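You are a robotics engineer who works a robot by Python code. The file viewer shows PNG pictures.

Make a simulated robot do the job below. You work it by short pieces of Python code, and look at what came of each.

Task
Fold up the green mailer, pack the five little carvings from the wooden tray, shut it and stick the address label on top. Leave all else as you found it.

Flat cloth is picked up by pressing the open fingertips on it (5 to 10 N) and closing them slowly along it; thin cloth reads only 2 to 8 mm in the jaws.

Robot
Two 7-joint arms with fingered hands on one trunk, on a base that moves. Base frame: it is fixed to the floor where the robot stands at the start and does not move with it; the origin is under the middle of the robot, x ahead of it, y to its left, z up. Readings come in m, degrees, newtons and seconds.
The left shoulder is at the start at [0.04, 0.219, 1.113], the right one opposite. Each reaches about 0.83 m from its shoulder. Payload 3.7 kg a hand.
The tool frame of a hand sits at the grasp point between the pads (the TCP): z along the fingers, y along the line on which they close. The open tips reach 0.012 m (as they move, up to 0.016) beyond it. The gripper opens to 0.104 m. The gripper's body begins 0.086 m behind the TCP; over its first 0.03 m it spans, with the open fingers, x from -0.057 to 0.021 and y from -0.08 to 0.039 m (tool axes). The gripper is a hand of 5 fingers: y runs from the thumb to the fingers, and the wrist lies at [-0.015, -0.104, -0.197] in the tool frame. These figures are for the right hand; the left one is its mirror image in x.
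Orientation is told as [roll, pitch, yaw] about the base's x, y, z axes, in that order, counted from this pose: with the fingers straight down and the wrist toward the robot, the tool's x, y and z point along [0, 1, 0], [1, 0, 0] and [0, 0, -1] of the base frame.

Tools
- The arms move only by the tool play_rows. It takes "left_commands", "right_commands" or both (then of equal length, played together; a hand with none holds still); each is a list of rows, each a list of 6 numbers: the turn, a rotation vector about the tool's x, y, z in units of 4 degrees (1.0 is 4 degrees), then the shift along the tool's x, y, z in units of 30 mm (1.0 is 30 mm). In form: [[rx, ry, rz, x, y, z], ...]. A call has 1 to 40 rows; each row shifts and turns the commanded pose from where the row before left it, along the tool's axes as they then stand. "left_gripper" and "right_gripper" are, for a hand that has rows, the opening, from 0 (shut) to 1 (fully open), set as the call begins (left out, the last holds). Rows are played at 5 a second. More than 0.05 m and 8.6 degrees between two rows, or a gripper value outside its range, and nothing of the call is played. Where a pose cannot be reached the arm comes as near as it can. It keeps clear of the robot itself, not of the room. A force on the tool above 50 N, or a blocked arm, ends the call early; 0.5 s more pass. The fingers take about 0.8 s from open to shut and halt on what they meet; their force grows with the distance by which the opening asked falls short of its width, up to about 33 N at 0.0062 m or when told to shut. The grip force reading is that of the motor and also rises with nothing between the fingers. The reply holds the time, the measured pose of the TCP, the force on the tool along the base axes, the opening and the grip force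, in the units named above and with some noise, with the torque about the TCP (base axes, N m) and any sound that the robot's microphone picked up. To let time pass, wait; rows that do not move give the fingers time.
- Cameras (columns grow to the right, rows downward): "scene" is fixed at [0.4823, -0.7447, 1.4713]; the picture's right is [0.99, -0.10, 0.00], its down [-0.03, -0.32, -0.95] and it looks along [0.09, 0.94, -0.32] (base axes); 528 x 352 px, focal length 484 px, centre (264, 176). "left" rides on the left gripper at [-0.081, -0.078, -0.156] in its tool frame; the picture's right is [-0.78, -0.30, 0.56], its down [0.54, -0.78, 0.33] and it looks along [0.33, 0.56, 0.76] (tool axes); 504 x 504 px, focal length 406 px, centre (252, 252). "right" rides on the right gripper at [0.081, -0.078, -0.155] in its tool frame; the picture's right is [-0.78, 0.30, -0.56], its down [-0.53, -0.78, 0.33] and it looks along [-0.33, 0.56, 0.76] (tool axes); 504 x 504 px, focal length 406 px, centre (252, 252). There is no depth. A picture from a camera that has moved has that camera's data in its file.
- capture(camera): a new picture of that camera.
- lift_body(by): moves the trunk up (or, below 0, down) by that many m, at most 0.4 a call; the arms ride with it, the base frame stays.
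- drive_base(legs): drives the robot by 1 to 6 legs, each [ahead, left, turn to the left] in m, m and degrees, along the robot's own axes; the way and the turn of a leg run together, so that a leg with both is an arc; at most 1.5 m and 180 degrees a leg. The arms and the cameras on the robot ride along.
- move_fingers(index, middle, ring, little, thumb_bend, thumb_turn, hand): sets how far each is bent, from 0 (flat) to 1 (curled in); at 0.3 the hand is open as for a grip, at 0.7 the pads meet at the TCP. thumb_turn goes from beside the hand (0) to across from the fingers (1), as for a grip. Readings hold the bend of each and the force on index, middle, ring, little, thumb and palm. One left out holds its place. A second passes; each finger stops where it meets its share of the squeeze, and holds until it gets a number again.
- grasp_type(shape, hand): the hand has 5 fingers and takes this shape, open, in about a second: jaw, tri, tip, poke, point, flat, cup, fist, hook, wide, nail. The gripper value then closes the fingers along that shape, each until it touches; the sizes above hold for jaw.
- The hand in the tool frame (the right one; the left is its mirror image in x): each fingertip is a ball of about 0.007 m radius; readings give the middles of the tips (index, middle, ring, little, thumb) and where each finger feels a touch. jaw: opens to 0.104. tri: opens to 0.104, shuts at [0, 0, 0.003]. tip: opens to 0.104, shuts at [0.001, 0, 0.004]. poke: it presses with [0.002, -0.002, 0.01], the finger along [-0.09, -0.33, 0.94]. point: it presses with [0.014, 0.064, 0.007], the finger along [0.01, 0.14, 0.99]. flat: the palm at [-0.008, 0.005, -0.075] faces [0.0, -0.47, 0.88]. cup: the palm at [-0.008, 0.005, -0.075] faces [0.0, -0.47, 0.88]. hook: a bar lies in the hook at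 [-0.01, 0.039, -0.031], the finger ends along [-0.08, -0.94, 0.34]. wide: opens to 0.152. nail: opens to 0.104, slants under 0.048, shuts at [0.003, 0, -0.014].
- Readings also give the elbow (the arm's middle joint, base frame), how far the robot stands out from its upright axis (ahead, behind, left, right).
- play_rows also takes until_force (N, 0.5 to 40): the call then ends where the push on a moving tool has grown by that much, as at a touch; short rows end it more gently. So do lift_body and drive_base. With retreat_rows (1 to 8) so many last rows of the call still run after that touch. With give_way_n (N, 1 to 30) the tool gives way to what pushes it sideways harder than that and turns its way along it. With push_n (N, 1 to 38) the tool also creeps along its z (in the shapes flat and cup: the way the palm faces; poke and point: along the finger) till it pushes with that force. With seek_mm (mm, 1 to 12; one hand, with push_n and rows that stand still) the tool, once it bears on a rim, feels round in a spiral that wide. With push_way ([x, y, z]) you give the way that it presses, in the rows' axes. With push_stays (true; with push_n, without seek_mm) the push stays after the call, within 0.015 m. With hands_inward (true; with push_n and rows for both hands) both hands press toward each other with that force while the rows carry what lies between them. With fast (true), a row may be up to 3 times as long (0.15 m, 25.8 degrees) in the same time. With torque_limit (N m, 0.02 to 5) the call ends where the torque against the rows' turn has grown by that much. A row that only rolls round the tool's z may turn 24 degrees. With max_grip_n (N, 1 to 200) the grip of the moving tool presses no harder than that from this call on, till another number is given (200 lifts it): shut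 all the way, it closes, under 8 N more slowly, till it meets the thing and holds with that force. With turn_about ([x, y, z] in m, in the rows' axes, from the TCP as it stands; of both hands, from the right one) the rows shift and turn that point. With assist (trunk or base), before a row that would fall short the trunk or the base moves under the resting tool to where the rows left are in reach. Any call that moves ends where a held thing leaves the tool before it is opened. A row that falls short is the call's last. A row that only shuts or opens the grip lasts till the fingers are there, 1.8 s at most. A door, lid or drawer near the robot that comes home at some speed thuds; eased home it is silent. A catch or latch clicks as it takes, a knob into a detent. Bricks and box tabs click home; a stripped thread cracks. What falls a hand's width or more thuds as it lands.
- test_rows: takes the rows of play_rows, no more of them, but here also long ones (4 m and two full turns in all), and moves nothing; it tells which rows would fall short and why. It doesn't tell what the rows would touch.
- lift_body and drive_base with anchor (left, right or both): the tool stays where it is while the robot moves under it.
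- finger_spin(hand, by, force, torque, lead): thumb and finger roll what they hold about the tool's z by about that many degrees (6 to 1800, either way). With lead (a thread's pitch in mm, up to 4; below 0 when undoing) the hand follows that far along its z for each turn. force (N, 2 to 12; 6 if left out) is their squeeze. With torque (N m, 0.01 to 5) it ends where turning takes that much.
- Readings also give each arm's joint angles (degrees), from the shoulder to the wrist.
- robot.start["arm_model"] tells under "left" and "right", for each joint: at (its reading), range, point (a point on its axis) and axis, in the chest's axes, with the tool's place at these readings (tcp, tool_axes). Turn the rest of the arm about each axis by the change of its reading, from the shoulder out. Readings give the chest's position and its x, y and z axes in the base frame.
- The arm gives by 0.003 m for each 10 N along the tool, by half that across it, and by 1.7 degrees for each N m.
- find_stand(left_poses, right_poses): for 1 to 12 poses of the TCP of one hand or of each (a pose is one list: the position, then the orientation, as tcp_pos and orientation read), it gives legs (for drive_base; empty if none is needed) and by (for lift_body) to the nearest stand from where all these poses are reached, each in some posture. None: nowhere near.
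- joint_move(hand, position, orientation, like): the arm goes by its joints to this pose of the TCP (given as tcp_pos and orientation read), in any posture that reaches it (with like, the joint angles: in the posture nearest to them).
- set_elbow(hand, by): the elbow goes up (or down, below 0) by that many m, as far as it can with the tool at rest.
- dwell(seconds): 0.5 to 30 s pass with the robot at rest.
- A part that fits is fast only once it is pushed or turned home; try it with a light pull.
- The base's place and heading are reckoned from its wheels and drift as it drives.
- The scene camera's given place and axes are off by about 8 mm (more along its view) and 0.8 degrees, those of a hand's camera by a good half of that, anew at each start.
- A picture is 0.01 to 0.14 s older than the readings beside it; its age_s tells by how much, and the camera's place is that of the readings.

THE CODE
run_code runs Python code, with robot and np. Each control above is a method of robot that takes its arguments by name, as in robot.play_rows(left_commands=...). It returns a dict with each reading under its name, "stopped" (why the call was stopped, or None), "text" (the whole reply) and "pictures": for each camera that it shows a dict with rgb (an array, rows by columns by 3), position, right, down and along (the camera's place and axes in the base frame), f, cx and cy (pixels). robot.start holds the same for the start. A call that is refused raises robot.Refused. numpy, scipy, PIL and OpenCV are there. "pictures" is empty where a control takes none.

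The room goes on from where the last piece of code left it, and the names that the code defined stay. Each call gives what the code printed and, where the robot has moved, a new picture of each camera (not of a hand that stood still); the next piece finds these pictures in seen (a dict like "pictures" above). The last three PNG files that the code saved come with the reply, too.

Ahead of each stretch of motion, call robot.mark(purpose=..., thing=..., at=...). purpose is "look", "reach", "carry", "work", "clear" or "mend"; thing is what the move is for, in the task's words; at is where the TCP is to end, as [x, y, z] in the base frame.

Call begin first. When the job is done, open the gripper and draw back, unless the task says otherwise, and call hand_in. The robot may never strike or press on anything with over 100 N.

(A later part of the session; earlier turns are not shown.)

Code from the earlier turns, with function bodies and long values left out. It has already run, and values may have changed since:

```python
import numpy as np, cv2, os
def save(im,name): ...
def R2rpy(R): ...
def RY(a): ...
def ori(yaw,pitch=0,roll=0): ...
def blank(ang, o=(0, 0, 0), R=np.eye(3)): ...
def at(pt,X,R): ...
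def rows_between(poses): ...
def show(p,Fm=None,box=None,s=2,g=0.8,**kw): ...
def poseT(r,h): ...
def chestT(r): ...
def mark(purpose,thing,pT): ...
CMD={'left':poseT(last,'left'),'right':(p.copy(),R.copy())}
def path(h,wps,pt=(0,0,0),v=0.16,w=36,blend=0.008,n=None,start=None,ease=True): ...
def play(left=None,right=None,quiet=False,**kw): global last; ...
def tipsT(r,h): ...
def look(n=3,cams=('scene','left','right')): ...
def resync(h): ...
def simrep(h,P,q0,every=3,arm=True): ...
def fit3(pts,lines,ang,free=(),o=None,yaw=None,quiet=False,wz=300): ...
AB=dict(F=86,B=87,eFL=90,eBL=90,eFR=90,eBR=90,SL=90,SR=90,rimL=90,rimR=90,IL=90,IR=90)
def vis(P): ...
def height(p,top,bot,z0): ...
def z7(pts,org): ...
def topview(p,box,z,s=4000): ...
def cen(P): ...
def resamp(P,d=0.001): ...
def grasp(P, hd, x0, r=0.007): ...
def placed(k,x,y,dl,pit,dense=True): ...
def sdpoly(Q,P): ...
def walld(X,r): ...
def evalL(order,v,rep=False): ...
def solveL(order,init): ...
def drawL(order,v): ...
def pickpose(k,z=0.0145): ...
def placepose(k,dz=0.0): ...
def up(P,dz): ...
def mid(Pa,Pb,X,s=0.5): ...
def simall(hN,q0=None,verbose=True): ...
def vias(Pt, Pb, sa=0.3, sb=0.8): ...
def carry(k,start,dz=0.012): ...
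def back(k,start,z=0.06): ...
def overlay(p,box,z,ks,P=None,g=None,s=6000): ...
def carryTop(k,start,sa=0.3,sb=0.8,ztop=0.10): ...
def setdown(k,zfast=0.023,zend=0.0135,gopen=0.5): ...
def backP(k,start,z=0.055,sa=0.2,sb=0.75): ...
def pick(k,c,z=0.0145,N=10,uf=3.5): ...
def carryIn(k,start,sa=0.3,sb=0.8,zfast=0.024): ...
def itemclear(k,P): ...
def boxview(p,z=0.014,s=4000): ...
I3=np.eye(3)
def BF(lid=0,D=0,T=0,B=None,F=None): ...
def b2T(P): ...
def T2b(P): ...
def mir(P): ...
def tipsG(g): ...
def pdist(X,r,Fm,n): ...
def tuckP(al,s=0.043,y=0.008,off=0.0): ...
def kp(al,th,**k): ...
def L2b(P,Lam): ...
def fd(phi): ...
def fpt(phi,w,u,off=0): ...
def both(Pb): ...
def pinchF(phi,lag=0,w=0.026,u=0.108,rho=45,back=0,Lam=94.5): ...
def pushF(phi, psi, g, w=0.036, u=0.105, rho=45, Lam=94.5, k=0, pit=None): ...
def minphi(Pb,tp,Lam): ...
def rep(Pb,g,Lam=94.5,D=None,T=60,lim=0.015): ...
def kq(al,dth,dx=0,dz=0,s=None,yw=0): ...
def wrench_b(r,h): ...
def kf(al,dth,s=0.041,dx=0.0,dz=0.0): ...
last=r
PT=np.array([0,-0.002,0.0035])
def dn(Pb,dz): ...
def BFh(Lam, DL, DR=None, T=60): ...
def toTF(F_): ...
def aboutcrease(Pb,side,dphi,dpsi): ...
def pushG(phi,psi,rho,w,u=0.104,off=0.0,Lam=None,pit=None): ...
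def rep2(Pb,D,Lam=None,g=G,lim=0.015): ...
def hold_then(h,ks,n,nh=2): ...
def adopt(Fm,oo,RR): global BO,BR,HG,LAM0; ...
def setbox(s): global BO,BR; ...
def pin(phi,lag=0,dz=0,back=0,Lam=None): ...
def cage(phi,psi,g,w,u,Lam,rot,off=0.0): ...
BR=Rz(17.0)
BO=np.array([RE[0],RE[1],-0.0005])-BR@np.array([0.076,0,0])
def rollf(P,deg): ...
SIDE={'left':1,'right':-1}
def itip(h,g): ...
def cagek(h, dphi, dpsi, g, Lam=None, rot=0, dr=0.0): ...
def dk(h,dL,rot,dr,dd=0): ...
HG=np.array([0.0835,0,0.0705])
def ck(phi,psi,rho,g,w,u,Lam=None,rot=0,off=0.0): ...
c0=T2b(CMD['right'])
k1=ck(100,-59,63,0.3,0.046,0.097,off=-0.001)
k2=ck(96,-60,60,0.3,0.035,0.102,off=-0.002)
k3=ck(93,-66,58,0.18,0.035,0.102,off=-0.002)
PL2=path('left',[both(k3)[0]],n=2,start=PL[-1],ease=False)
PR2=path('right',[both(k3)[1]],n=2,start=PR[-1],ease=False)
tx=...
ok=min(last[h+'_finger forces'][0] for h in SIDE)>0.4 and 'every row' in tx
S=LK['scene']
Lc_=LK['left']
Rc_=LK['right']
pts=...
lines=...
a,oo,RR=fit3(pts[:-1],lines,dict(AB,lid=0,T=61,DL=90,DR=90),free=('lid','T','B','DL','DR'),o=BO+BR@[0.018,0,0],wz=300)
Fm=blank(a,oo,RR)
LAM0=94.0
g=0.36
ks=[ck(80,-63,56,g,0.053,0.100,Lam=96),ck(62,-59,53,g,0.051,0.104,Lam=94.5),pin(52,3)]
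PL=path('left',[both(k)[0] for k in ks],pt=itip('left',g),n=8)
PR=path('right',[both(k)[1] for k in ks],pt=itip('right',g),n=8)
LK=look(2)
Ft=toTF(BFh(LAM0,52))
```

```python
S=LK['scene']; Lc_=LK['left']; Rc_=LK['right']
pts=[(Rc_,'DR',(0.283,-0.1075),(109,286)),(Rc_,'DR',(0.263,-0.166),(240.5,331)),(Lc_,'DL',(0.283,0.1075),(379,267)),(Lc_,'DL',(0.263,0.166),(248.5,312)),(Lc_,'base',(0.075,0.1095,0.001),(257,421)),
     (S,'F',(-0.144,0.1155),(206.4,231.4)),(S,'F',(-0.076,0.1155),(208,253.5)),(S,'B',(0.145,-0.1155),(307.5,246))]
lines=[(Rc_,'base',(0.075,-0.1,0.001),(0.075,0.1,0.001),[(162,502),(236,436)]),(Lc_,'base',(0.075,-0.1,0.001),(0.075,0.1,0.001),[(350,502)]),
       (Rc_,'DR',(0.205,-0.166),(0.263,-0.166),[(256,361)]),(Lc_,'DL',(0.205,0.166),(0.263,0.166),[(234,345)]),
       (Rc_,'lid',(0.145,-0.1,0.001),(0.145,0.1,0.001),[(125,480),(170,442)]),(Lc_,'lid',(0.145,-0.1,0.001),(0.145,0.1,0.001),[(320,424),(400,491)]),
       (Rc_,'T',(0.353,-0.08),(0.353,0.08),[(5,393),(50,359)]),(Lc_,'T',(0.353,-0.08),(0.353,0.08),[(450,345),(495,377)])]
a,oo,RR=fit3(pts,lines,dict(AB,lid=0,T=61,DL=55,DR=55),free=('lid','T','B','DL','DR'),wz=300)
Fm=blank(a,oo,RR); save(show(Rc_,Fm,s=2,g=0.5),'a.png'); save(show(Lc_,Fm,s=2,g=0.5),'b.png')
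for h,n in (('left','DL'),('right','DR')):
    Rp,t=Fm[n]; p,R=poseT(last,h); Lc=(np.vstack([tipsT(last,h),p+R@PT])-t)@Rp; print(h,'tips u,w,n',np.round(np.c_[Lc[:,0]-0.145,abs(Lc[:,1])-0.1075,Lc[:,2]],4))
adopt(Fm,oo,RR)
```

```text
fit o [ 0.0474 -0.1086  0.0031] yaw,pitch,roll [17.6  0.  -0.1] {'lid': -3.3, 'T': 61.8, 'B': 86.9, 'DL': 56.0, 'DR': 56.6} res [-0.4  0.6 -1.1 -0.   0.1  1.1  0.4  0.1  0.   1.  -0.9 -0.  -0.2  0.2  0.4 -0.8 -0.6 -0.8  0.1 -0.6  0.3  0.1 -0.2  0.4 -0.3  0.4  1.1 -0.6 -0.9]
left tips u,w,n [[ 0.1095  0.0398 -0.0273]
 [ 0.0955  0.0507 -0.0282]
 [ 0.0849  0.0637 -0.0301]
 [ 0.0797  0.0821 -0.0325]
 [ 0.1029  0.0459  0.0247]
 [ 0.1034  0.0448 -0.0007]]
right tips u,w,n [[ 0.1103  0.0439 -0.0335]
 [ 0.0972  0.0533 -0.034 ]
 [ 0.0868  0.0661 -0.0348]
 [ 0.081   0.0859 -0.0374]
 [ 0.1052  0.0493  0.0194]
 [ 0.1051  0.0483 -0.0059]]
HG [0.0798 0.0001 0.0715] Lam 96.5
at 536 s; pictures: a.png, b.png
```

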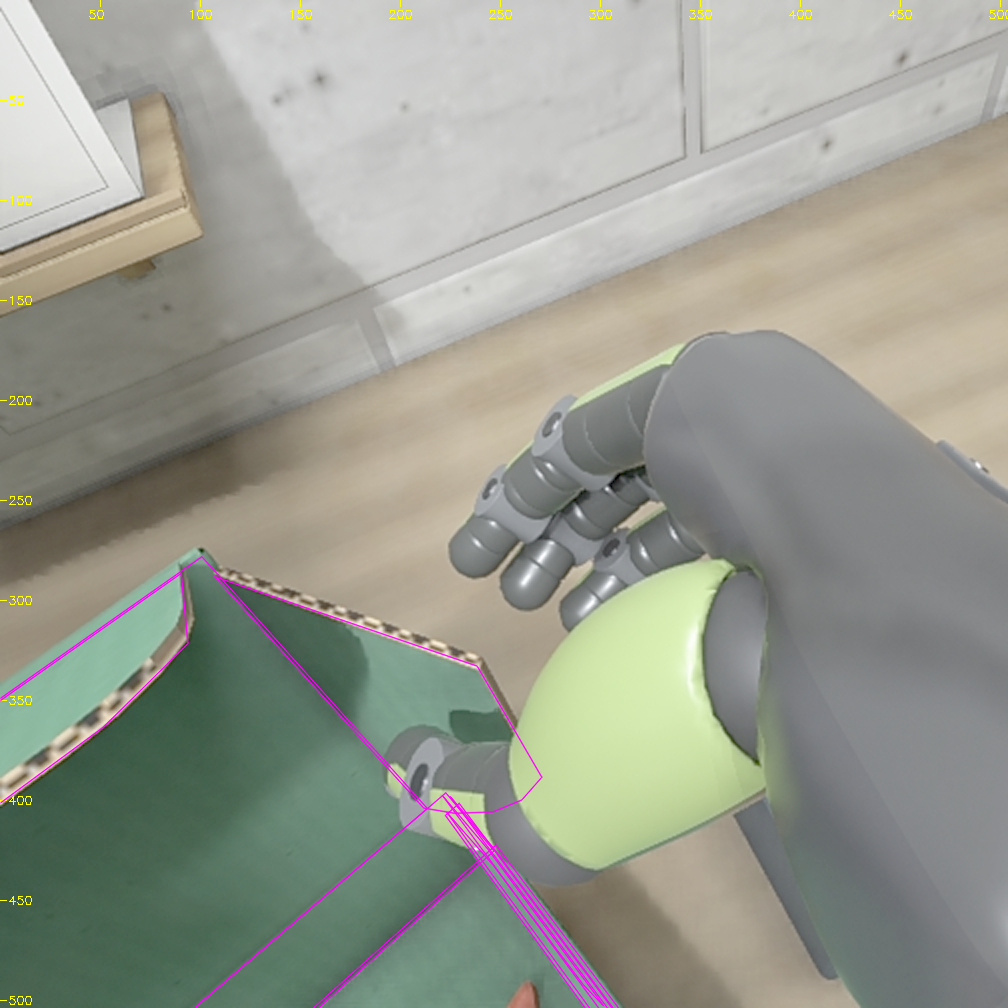

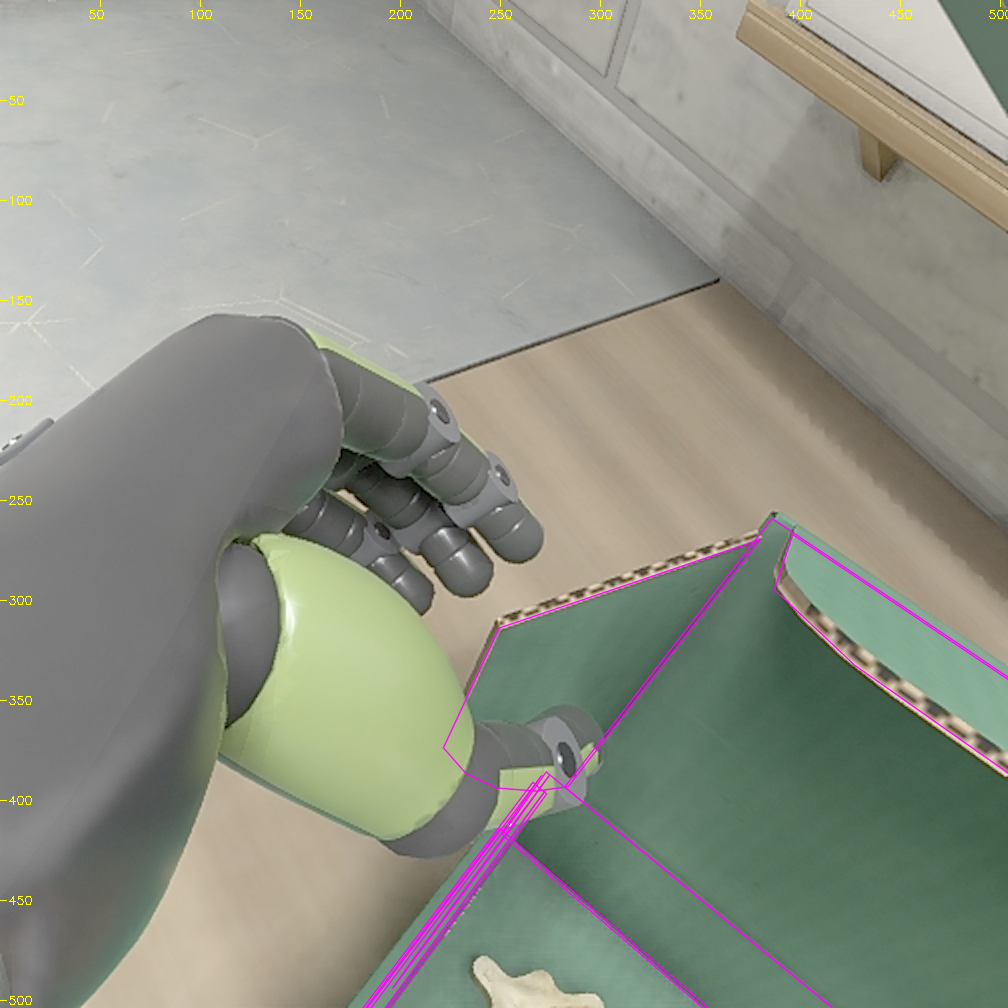

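```python
resync('left'); resync('right'); WP=0.044; UP=0.105; HG[2]=0.071
k0=pin(56,3); mark('reach','dust flaps of the green mailer',both(k0)[1][0])
r=play(left=path('left',[both(k0)[0]],n=2,ease=False),right=path('right',[both(k0)[1]],n=2,ease=False),quiet=True)
r=play(left=[CMD['left']]*5,right=[CMD['right']]*5,left_gripper=0.0,right_gripper=0.0,max_grip_n=22)
ks=[pin(70,-5,-0.001),pin(83,-16,-0.001),pin(95,-28,-0.001)]
rep2(ks[-1],92,g=0.08)
PL=path('left',[both(k)[0] for k in ks],pt=PT,n=8); PR=path('right',[both(k)[1] for k in ks],pt=PT,n=8)
tx=robot.test_rows(left_commands=rows_between(PL),right_commands=rows_between(PR))['text'].split('\n')[0]; print(tx)
if 'every row' in tx and min(last[h+'_finger forces'][4] for h in SIDE)>8:
    mark('work','dust flaps of the green mailer',PR[-1][0])
    r=play(left=PL+[PL[-1]]*2,right=PR+[PR[-1]]*2)
for h in SIDE: print(h,wrench_b(last,h),last[h+'_fingertips'])
LK=look(2); Ft=toTF(BFh(LAM0,92))
save(show(LK['right'],Ft,s=2,g=0.5),'a.png'); save(show(LK['left'],Ft,s=2,g=0.5),'b.png'); save(show(LK['scene'],Ft,box=(160,110,360,310),s=5),'c.png')
```

```text
t 540.5 stopped: None
  left T [0.0589 0.037  0.181 ] [-44.2   3.4  76.8] F [ 1.2 -1.7  0.6] w 0.0001 gf 21.5 ff [10.3, 6.8, 3.0, 0.0, 20.4, 0.1] q [43, 26, -30, 104, 7, -89, 105] elb [-0.34  0.07  0.16]
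  right T [ 0.1399 -0.2201  0.1808] [ 44.3   2.8 -41.5] F [-0.3  1.7 -0.6] w 0.0 gf 21.6 ff [11.7, 4.6, 6.7, 0.0, 20.5, 0.0] q [50, 9, -43, 96, -3, -95, 113] elb [-0.13 -0.5   0.17]
  > left_mean force: [0.03, -0.06, 0.12]
  > left_touch: [[-0.0058, -0.0018, 0.0035], [0.0119, -0.0019, 0.0043], [0.0257, -0.0012, 0.0068], -, [-0.001, -0.0037, 0.0031]]
  > right_mean force: [-0.06, 0.05, 0.12]
  > right_touch: [[0.0009, 0.0002, 0.0041], [-0.0104, 0.001, 0.0028], [-0.0256, -0.0001, 0.0058], -, [0.0009, -0.0026, 0.0034]]
  > left joints allow a turn about the tool's z of: [360.0, -80.0]
  > right joints allow a turn about the tool's z of: [60.0, -360.0]
  off plan left [ 0.7  0.2 -1.3] 0.3
  off plan right [-0.2  0.8 -1.5] 0.6
92 {'index': np.float64(-0.2), 'middle': np.float64(4.4), 'ring': np.float64(11.0), 'thumb': np.float64(-0.9), 'palm': np.float64(58.1)} |  | gap 47
every row is in reach
t 542.9 stopped: None
  left T [0.0593 0.0107 0.1822] [-43.6   2.4  85.3] F [-1.1  3.8 -0.4] w 0.0001 gf 22.2 ff [18.5, 5.7, 0.0, 0.1, 19.7, 0.0] q [44, 20, -35, 103, -3, -99, 111] elb [-0.32  0.03  0.16]
  right T [ 0.1237 -0.199   0.1803] [ 43.6   2.3 -50.5] F [ 1.3 -4.5 -0.3] w 0.0 gf 21.9 ff [17.1, 5.7, 0.0, 0.0, 18.5, 0.0] q [52, 2, -47, 90, -10, -103, 120] elb [-0.13 -0.46  0.18]
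  > left_mean force: [-3.11, 4.8, 0.11]
  > left_touch: [[-0.0081, 0.0019, 0.0047], [0.0082, -0.0015, 0.008], -, -, [-0.0016, -0.0053, 0.0009]]
  > right_mean force: [3.1, -5.11, 0.11]
  > right_touch: [[0.0088, 0.0043, 0.0059], [-0.0087, -0.0001, 0.0057], -, -, [0.0016, -0.0024, 0.0007]]
  > left joints allow a turn about the tool's z of: [360.0, -60.0]
  > right joints allow a turn about the tool's z of: [50.0, -360.0]
  off plan left [-0.2  3.6  0.1] 0.7
  off plan right [-0.4 -3.  -1.8] 1.1
left (array([ 0.0903,  3.9436, -0.4   ]), array([ 0.0806, -0.0029,  0.17  ]), array([0.0475, 0.11  , 0.1817])) [[-0.007, 0.0063, 0.0038], [0.0101, 0.0027, 0.0029], [0.0275, -0.0027, -0.0021], [0.0411, 0.0018, -0.0118], [-0.0032, -0.009, 0.0012]]
right (array([-0.0662, -4.6643, -0.3   ]), array([-0.0413, -0.0097, -0.2   ]), array([ 0.0453, -0.1093,  0.1798])) [[0.0066, 0.0079, 0.0048], [-0.0116, 0.0032, 0.0026], [-0.0272, -0.0027, -0.002], [-0.043, 0.0025, -0.0116], [0.0028, -0.006, 0.0024]]
at 543 s; pictures: scene, right, left, a.png, b.png, c.png
```

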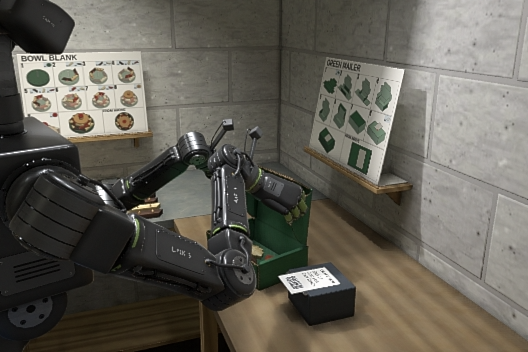

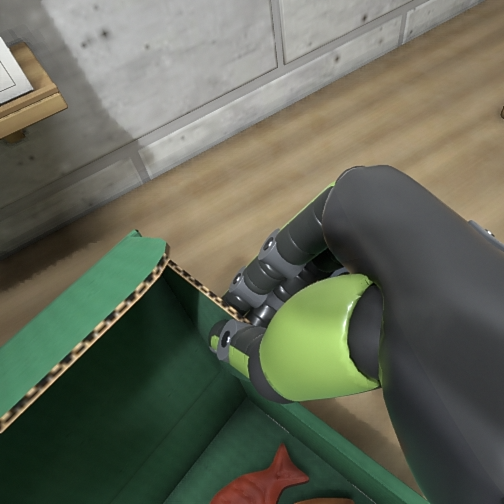

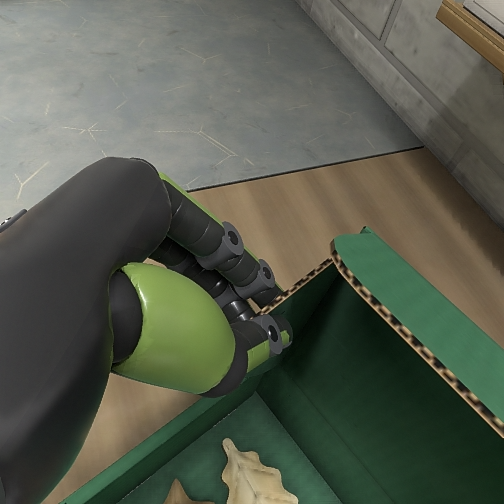

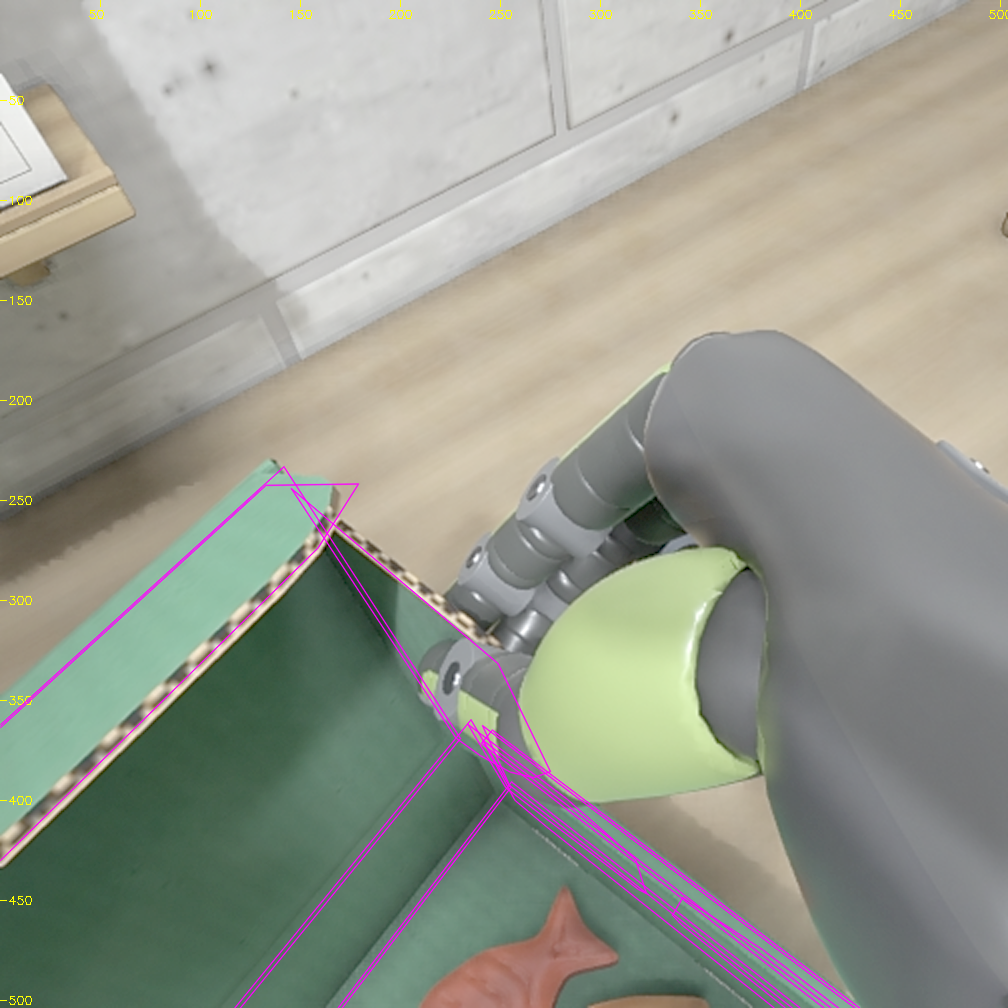

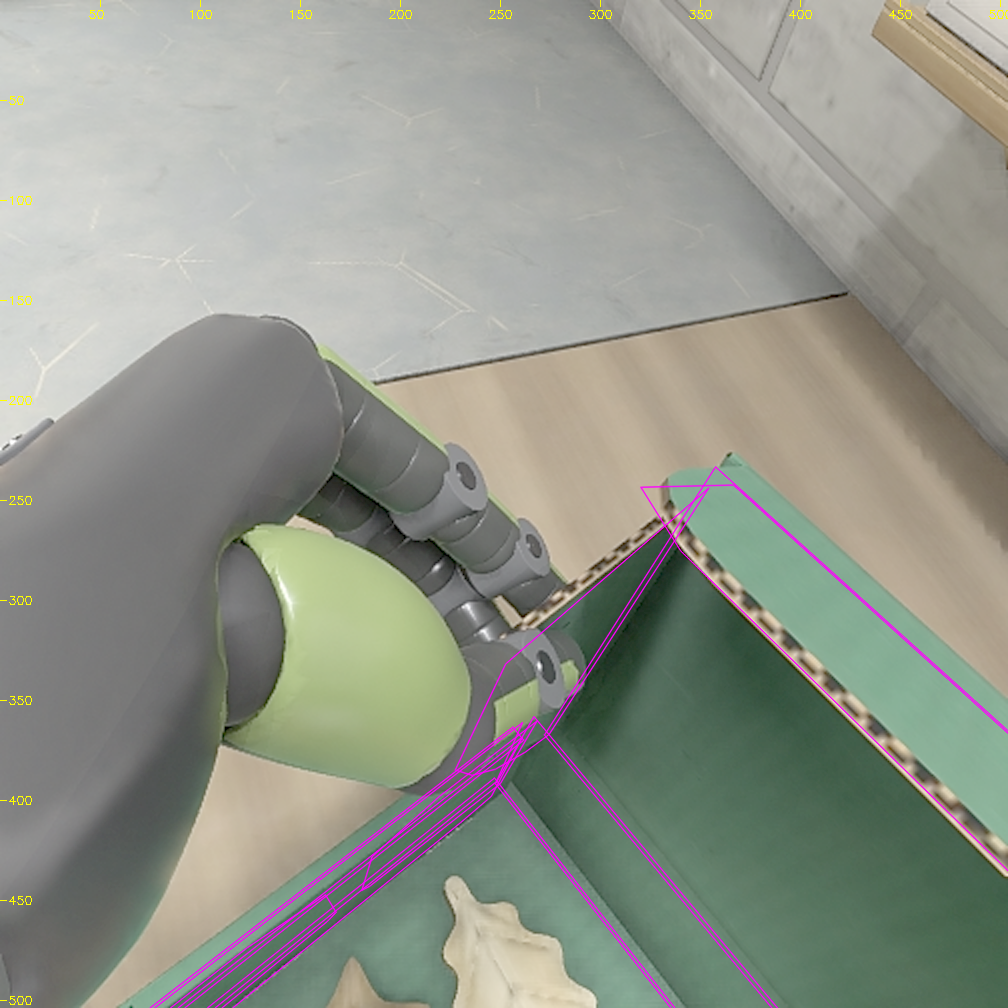

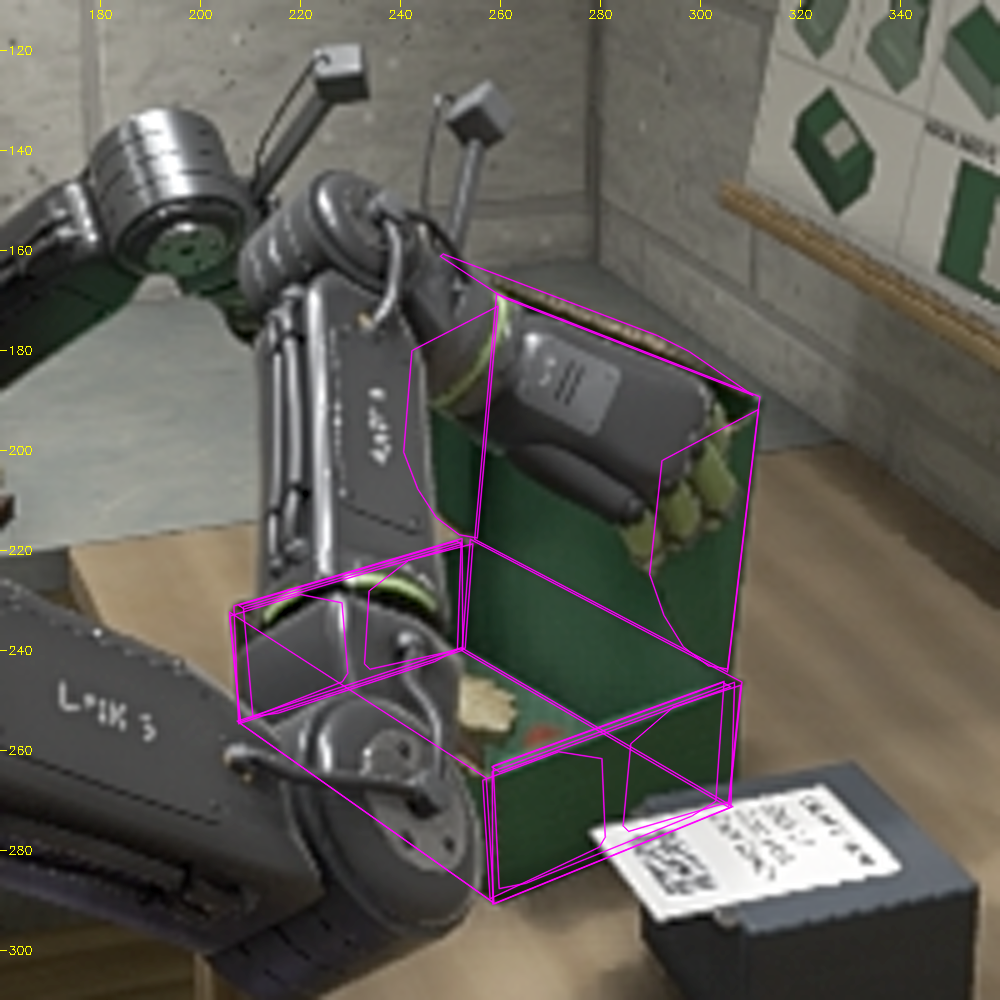

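```python
B0={h:T2b(CMD[h]) for h in SIDE}
def swing(h,dL,inw=0.0035,dr=-0.002,rot=None,dx=0.0):
    p,R=B0[h]; X=p+R@PT-np.array([0,SIDE[h]*inw,0]); d=RY(-dL)@(X-HG); rr=np.hypot(d[0],d[2]); d[[0,2]]*=(1+dr/rr)
    return b2T(at(PT,HG+d+[dx,0,0],RY(-(dL if rot is None else rot))@R))
for dL in (0,22,35,45,50): rep2(T2b(swing('right',dL)),93,LAM0-dL,g=0.04,lim=0.025)
cp,cR=chestT(last)
for h in SIDE: simrep(h,[CMD[h]]+[swing(h,d) for d in (0,11,22,35,45,50)],last[h+'_joint angles'],every=2)
ks=[(1,0.0035,-0.0005),(8,0.004,-0.001),(15,0.004,-0.0015),(22,0.004,-0.002)]
PL=path('left',[swing('left',*k) for k in ks],pt=PT,n=9,blend=0.002); PR=path('right',[swing('right',*k) for k in ks],pt=PT,n=9,blend=0.002)
tx=robot.test_rows(left_commands=rows_between(PL),right_commands=rows_between(PR))['text'].split('\n')[0]; print(tx)
if 'every row' in tx:
    mark('work','lid of the green mailer',PR[-1][0])
    r=play(left=PL+[PL[-1]]*2,right=PR+[PR[-1]]*2)
for h in SIDE: print(h,wrench_b(last,h))
LK=look(2); Ft=toTF(BFh(LAM0-22,93))
save(show(LK['right'],Ft,s=2,g=0.5),'a.png'); save(show(LK['left'],Ft,s=2,g=0.5),'b.png'); save(show(LK['scene'],Ft,box=(160,110,360,310),s=5),'c.png')
```

```text
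93 {'index': np.float64(-5.0), 'middle': np.float64(-0.2), 'ring': np.float64(6.6), 'thumb': np.float64(-0.6), 'palm': np.float64(55.1)} |  | gap 40
93 {'index': np.float64(-5.0), 'middle': np.float64(-0.2), 'ring': np.float64(6.6), 'thumb': np.float64(-0.6), 'palm': np.float64(55.1)} |  | gap 40
93 {'index': np.float64(-5.0), 'middle': np.float64(-0.2), 'ring': np.float64(6.6), 'thumb': np.float64(-0.6), 'palm': np.float64(55.1)} |  | gap 40
93 {'index': np.float64(-5.0), 'middle': np.float64(-0.2), 'ring': np.float64(6.6), 'thumb': np.float64(-0.6), 'palm': np.float64(55.1)} | eFR:little 19 SR:little 14 rimR:little 14 IR:little 17 | gap 40
93 {'index': np.float64(-5.0), 'middle': np.float64(-0.2), 'ring': np.float64(6.6), 'thumb': np.float64(-0.6), 'palm': np.float64(55.1)} | disp:little 22 F:palm 20 eFR:little 12 SR:little 6 rimR:little 6 IR:little 12 | gap 40
   0 [44, 20, -35, 103, -3, -99, 111] m 16 err 4 ('table', 197, array([-0.32,  0.04,  0.16]))
   2 [36, 23, -38, 111, -13, -90, 120] m 25 err 0 ('table', 190, array([-0.36,  0.04,  0.13]))
   4 [19, 28, -45, 112, -47, -72, 147] m 25 err 0 ('table', 120, array([-0.44,  0.04,  0.1 ]))
   6 [14, 27, -49, 101, -73, -68, 171] m 1 err 1 ('table', 64, array([-0.46,  0.03,  0.09]))
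   6 [14, 27, -49, 101, -73, -68, 171] m 1 err 1 ('table', 64, array([-0.46,  0.03,  0.09]))
   0 [52, 2, -47, 90, -10, -103, 120] m 12 err 4 ('table', 124, array([-0.13, -0.46,  0.18]))
   2 [45, 6, -53, 98, -20, -98, 128] m 17 err 0 ('table', 99, array([-0.15, -0.49,  0.15]))
   4 [35, 12, -66, 99, -48, -88, 152] m 20 err 0 ('table', 80, array([-0.18, -0.53,  0.11]))
   6 [32, 12, -73, 88, -67, -86, 171] m 1 err 0 ('table', 33, array([-0.2 , -0.54,  0.1 ]))
   6 [32, 12, -73, 88, -67, -86, 171] m 1 err 0 ('table', 33, array([-0.2 , -0.54,  0.1 ]))
every row is in reach
t 545.6 stopped: None
  left T [ 0.0238 -0.0032  0.1607] [-64.5  -5.9  86.2] F [-3.2  6.2  2.6] w 0.0001 gf 22.0 ff [20.2, 7.0, 0.0, 0.1, 20.9, 0.0] q [28, 26, -41, 115, -27, -82, 130] elb [-0.4   0.04  0.11]
  right T [ 0.088  -0.2064  0.1596] [ 64.2  -6.3 -51.2] F [ 1.5 -6.2  1.5] w 0.0 gf 22.7 ff [20.8, 5.0, 1.6, 0.0, 20.6, 0.1] q [40, 9, -59, 101, -32, -94, 138] elb [-0.17 -0.51  0.13]
  > left_mean force: [-4.23, 4.54, 3.05]
  > left_touch: [[-0.006, 0.0026, 0.0062], [0.0064, 0.0, 0.01], -, -, [-0.0002, -0.0048, 0.0]]
  > right_mean force: [2.94, -5.48, 2.25]
  > right_touch: [[0.0073, 0.0056, 0.007], [-0.009, 0.0012, 0.0073], [-0.0231, -0.0047, 0.0064], -, [0.001, -0.002, 0.0015]]
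  > left joints allow a turn about the tool's z of: [190.0, -100.0]
  > right joints allow a turn about the tool's z of: [70.0, -360.0]
  off plan left [-0.9  5.   0.6] 0.9
  off plan right [ 1.2 -2.8 -0.5] 1.1
left (array([-1.1721,  6.843 ,  2.6   ]), array([-0.0138, -0.0032,  0.29  ]), array([0.0095, 0.1076, 0.1602]))
right (array([-0.3987, -6.3404,  1.5   ]), array([-0.0004,  0.0943, -0.23  ]), array([ 0.0091, -0.1056,  0.1591]))
at 546 s; pictures: scene, right, left, a.png, b.png, c.png
```

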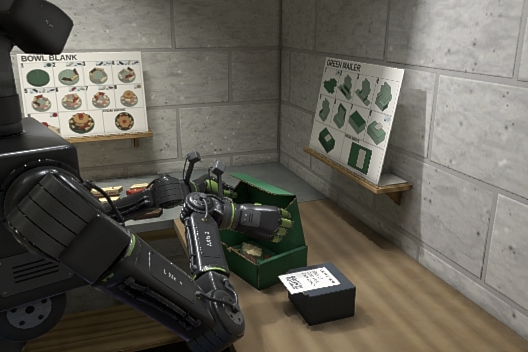

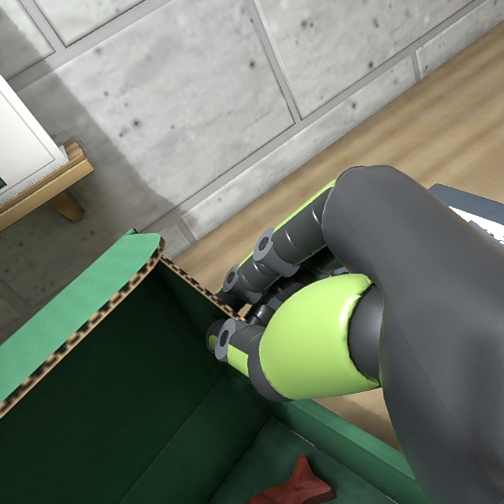

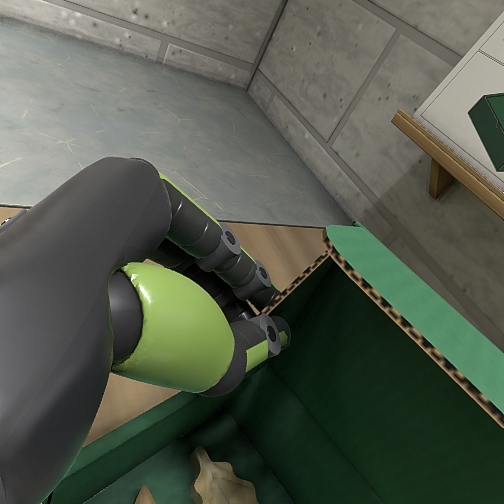

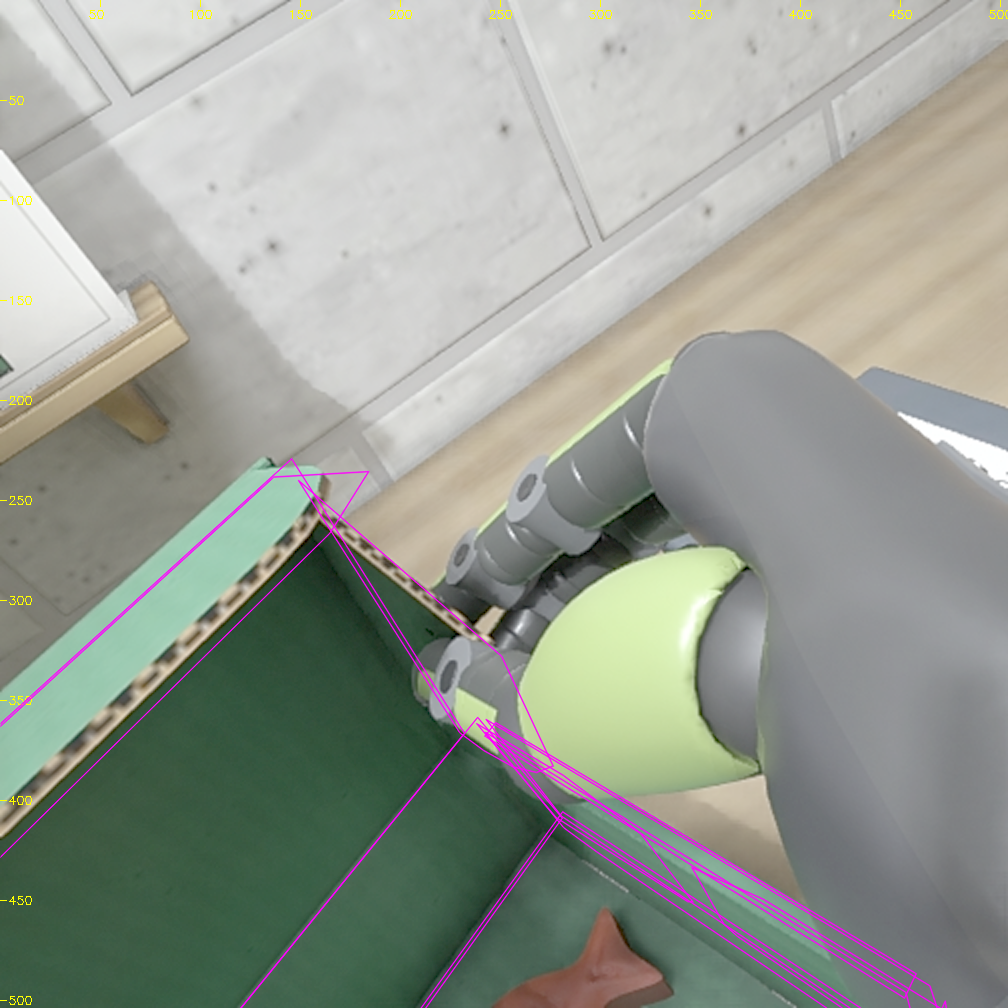

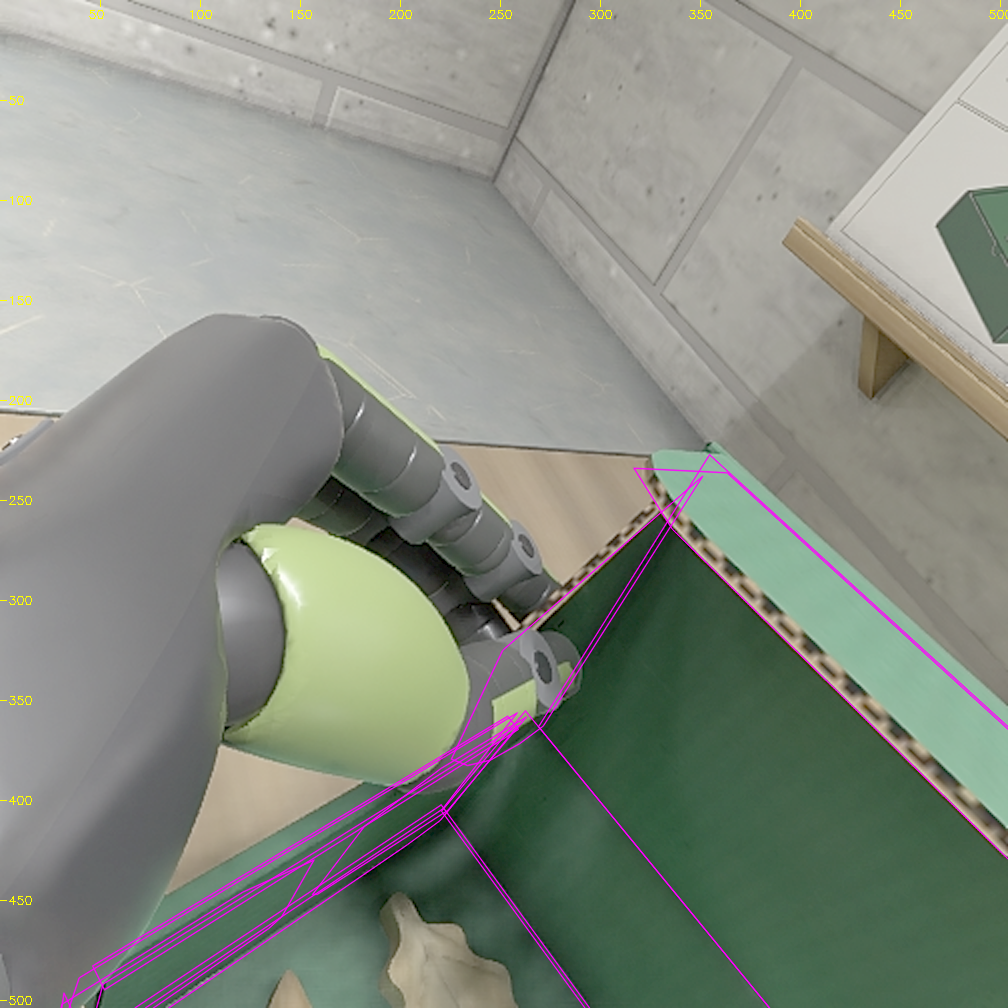

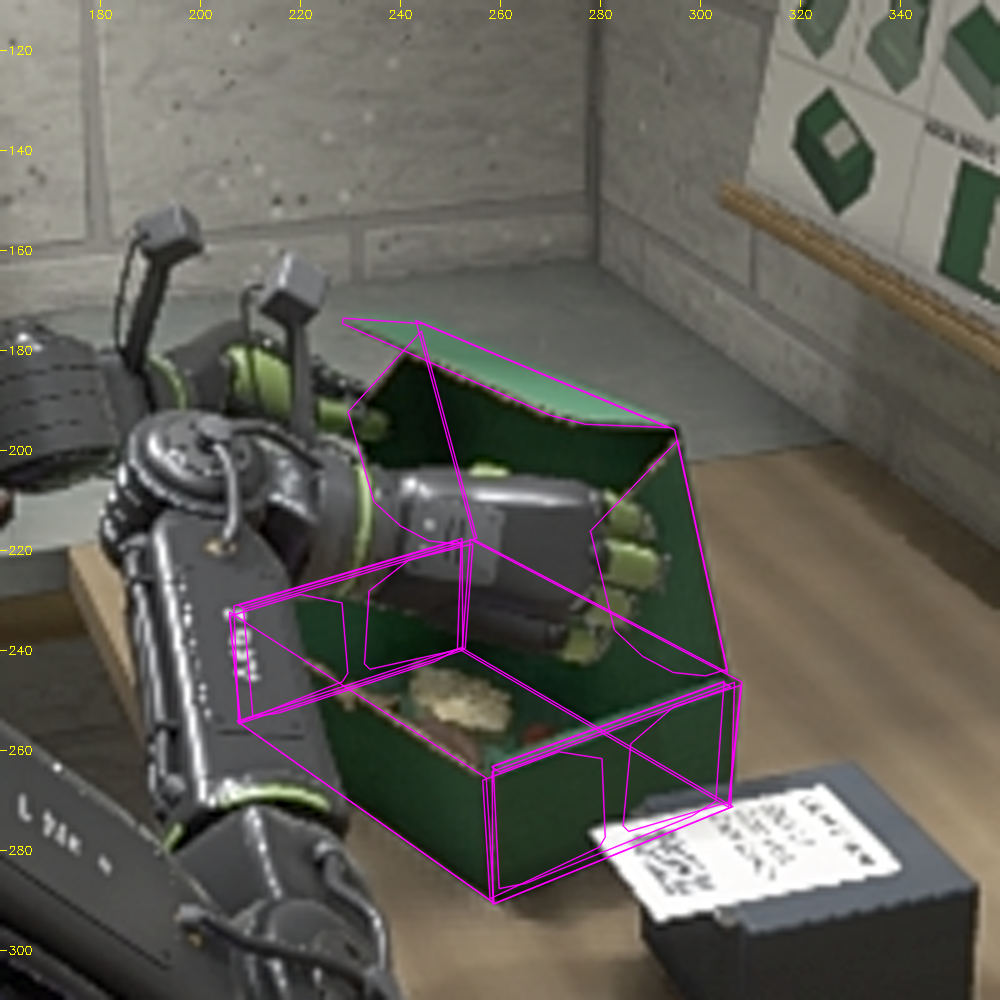

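```python
cp,cR=chestT(last)
ks=[(32,0.004,-0.002,29),(42,0.004,-0.002,34),(50,0.004,-0.002,37)]
for k in ks+[(55,0.004,-0.002,37)]: rep2(T2b(swing('right',*k)),93,LAM0-k[0],g=0.04,lim=0.025)
for h in SIDE: simrep(h,[CMD[h]]+[swing(h,*k) for k in ks],last[h+'_joint angles'],every=1)
PL=path('left',[swing('left',*k) for k in ks[:2]],pt=PT,n=8,blend=0.002); PR=path('right',[swing('right',*k) for k in ks[:2]],pt=PT,n=8,blend=0.002)
tx=robot.test_rows(left_commands=rows_between(PL),right_commands=rows_between(PR))['text'].split('\n')[0]; print(tx)
if 'every row' in tx:
    mark('work','lid of the green mailer',PR[-1][0])
    r=play(left=PL+[PL[-1]]*2,right=PR+[PR[-1]]*2)
for h in SIDE: print(h,wrench_b(last,h))
LK=look(2); Ft=toTF(BFh(LAM0-42,92))
save(show(LK['right'],Ft,s=2,g=0.45),'a.png'); save(show(LK['left'],Ft,s=2,g=0.45),'b.png'); save(show(LK['scene'],Ft,box=(160,110,360,310),s=5,g=0.6),'c.png')
```

```text
93 {'index': np.float64(-5.5), 'middle': np.float64(-0.7), 'ring': np.float64(6.1), 'thumb': np.float64(-0.3), 'palm': np.float64(54.9)} |  | gap 39
93 {'index': np.float64(-5.5), 'middle': np.float64(-0.6), 'ring': np.float64(6.2), 'thumb': np.float64(-0.4), 'palm': np.float64(55.2)} | eFR:little 25 SR:little 20 rimR:little 20 IR:little 23 | gap 39
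93 {'index': np.float64(-5.5), 'middle': np.float64(-0.6), 'ring': np.float64(6.3), 'thumb': np.float64(-0.2), 'palm': np.float64(55.8)} | T:thumb 20 eFR:little 12 SR:little 8 rimR:little 8 IR:little 12 | gap 39
93 {'index': np.float64(-5.5), 'middle': np.float64(-0.5), 'ring': np.float64(6.6), 'thumb': np.float64(0.0), 'palm': np.float64(56.1)} | T:thumb 14 eFR:little 6 SR:little 3 rimR:little 3 IR:ring 8 | gap 39
   0 [28, 26, -41, 115, -27, -82, 130] m 29 err 4 ('table', 172, array([-0.4 ,  0.04,  0.11]))
   1 [22, 27, -43, 114, -38, -76, 139] m 30 err 0 ('table', 142, array([-0.43,  0.04,  0.1 ]))
   2 [18, 28, -45, 112, -47, -72, 148] m 24 err 0 ('table', 118, array([-0.45,  0.04,  0.1 ]))
   3 [16, 28, -46, 110, -53, -70, 154] m 18 err 0 ('table', 102, array([-0.46,  0.04,  0.09]))
   3 [16, 28, -46, 110, -53, -70, 154] m 18 err 0 ('table', 102, array([-0.46,  0.04,  0.09]))
   0 [40, 9, -59, 101, -32, -94, 138] m 21 err 5 ('table', 85, array([-0.17, -0.51,  0.13]))
   1 [37, 11, -64, 101, -41, -90, 145] m 25 err 0 ('table', 81, array([-0.18, -0.53,  0.12]))
   2 [34, 12, -67, 99, -48, -88, 152] m 20 err 0 ('table', 79, array([-0.19, -0.54,  0.11]))
   3 [32, 13, -69, 97, -53, -87, 157] m 15 err 0 ('table', 78, array([-0.2 , -0.54,  0.1 ]))
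   3 [32, 13, -69, 97, -53, -87, 157] m 15 err 0 ('table', 78, array([-0.2 , -0.54,  0.1 ]))
every row is in reach
t 547.7 stopped: None
  left T [-0.0012 -0.0114  0.1319] [-75.9 -10.3  87.8] F [-2.5  6.3  3.1] w 0.0001 gf 21.6 ff [24.4, 3.5, 0.0, 0.1, 21.0, 0.1] q [18, 28, -45, 112, -47, -73, 148] elb [-0.44  0.04  0.1 ]
  right T [ 0.0625 -0.2147  0.132 ] [ 75.8 -10.3 -52.8] F [ 2.3 -6.9  2.5] w 0.0 gf 21.6 ff [23.4, 3.9, 0.1, 0.0, 20.3, 0.0] q [34, 12, -67, 99, -49, -89, 152] elb [-0.19 -0.54  0.11]
  > left_mean force: [-5.02, 5.56, 3.1]
  > left_touch: [[-0.0059, 0.0027, 0.0054], [0.0082, -0.0007, 0.0091], -, -, [0.0006, -0.0047, 0.0009]]
  > right_mean force: [3.56, -6.01, 2.61]
  > right_touch: [[0.0078, 0.005, 0.0055], [-0.0085, 0.0003, 0.0081], -, -, [-0.0002, -0.002, 0.0011]]
  > left joints allow a turn about the tool's z of: [220.0, -120.0]
  > right joints allow a turn about the tool's z of: [80.0, -210.0]
  off plan left [-1.3  4.6  1.1] 0.8
  off plan right [ 0.4 -3.2  1.2] 1.0
left (array([-0.504,  6.782,  3.1  ]), array([-0.1033, -0.1478,  0.24  ]), array([-0.0169,  0.1073,  0.1314]))
right (array([ 0.1031, -7.2394,  2.5   ]), array([ 0.1583, -0.0863, -0.24  ]), array([-0.0177, -0.1057,  0.1315]))
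at 548 s; pictures: scene, right, left, a.png, b.png, c.png
```

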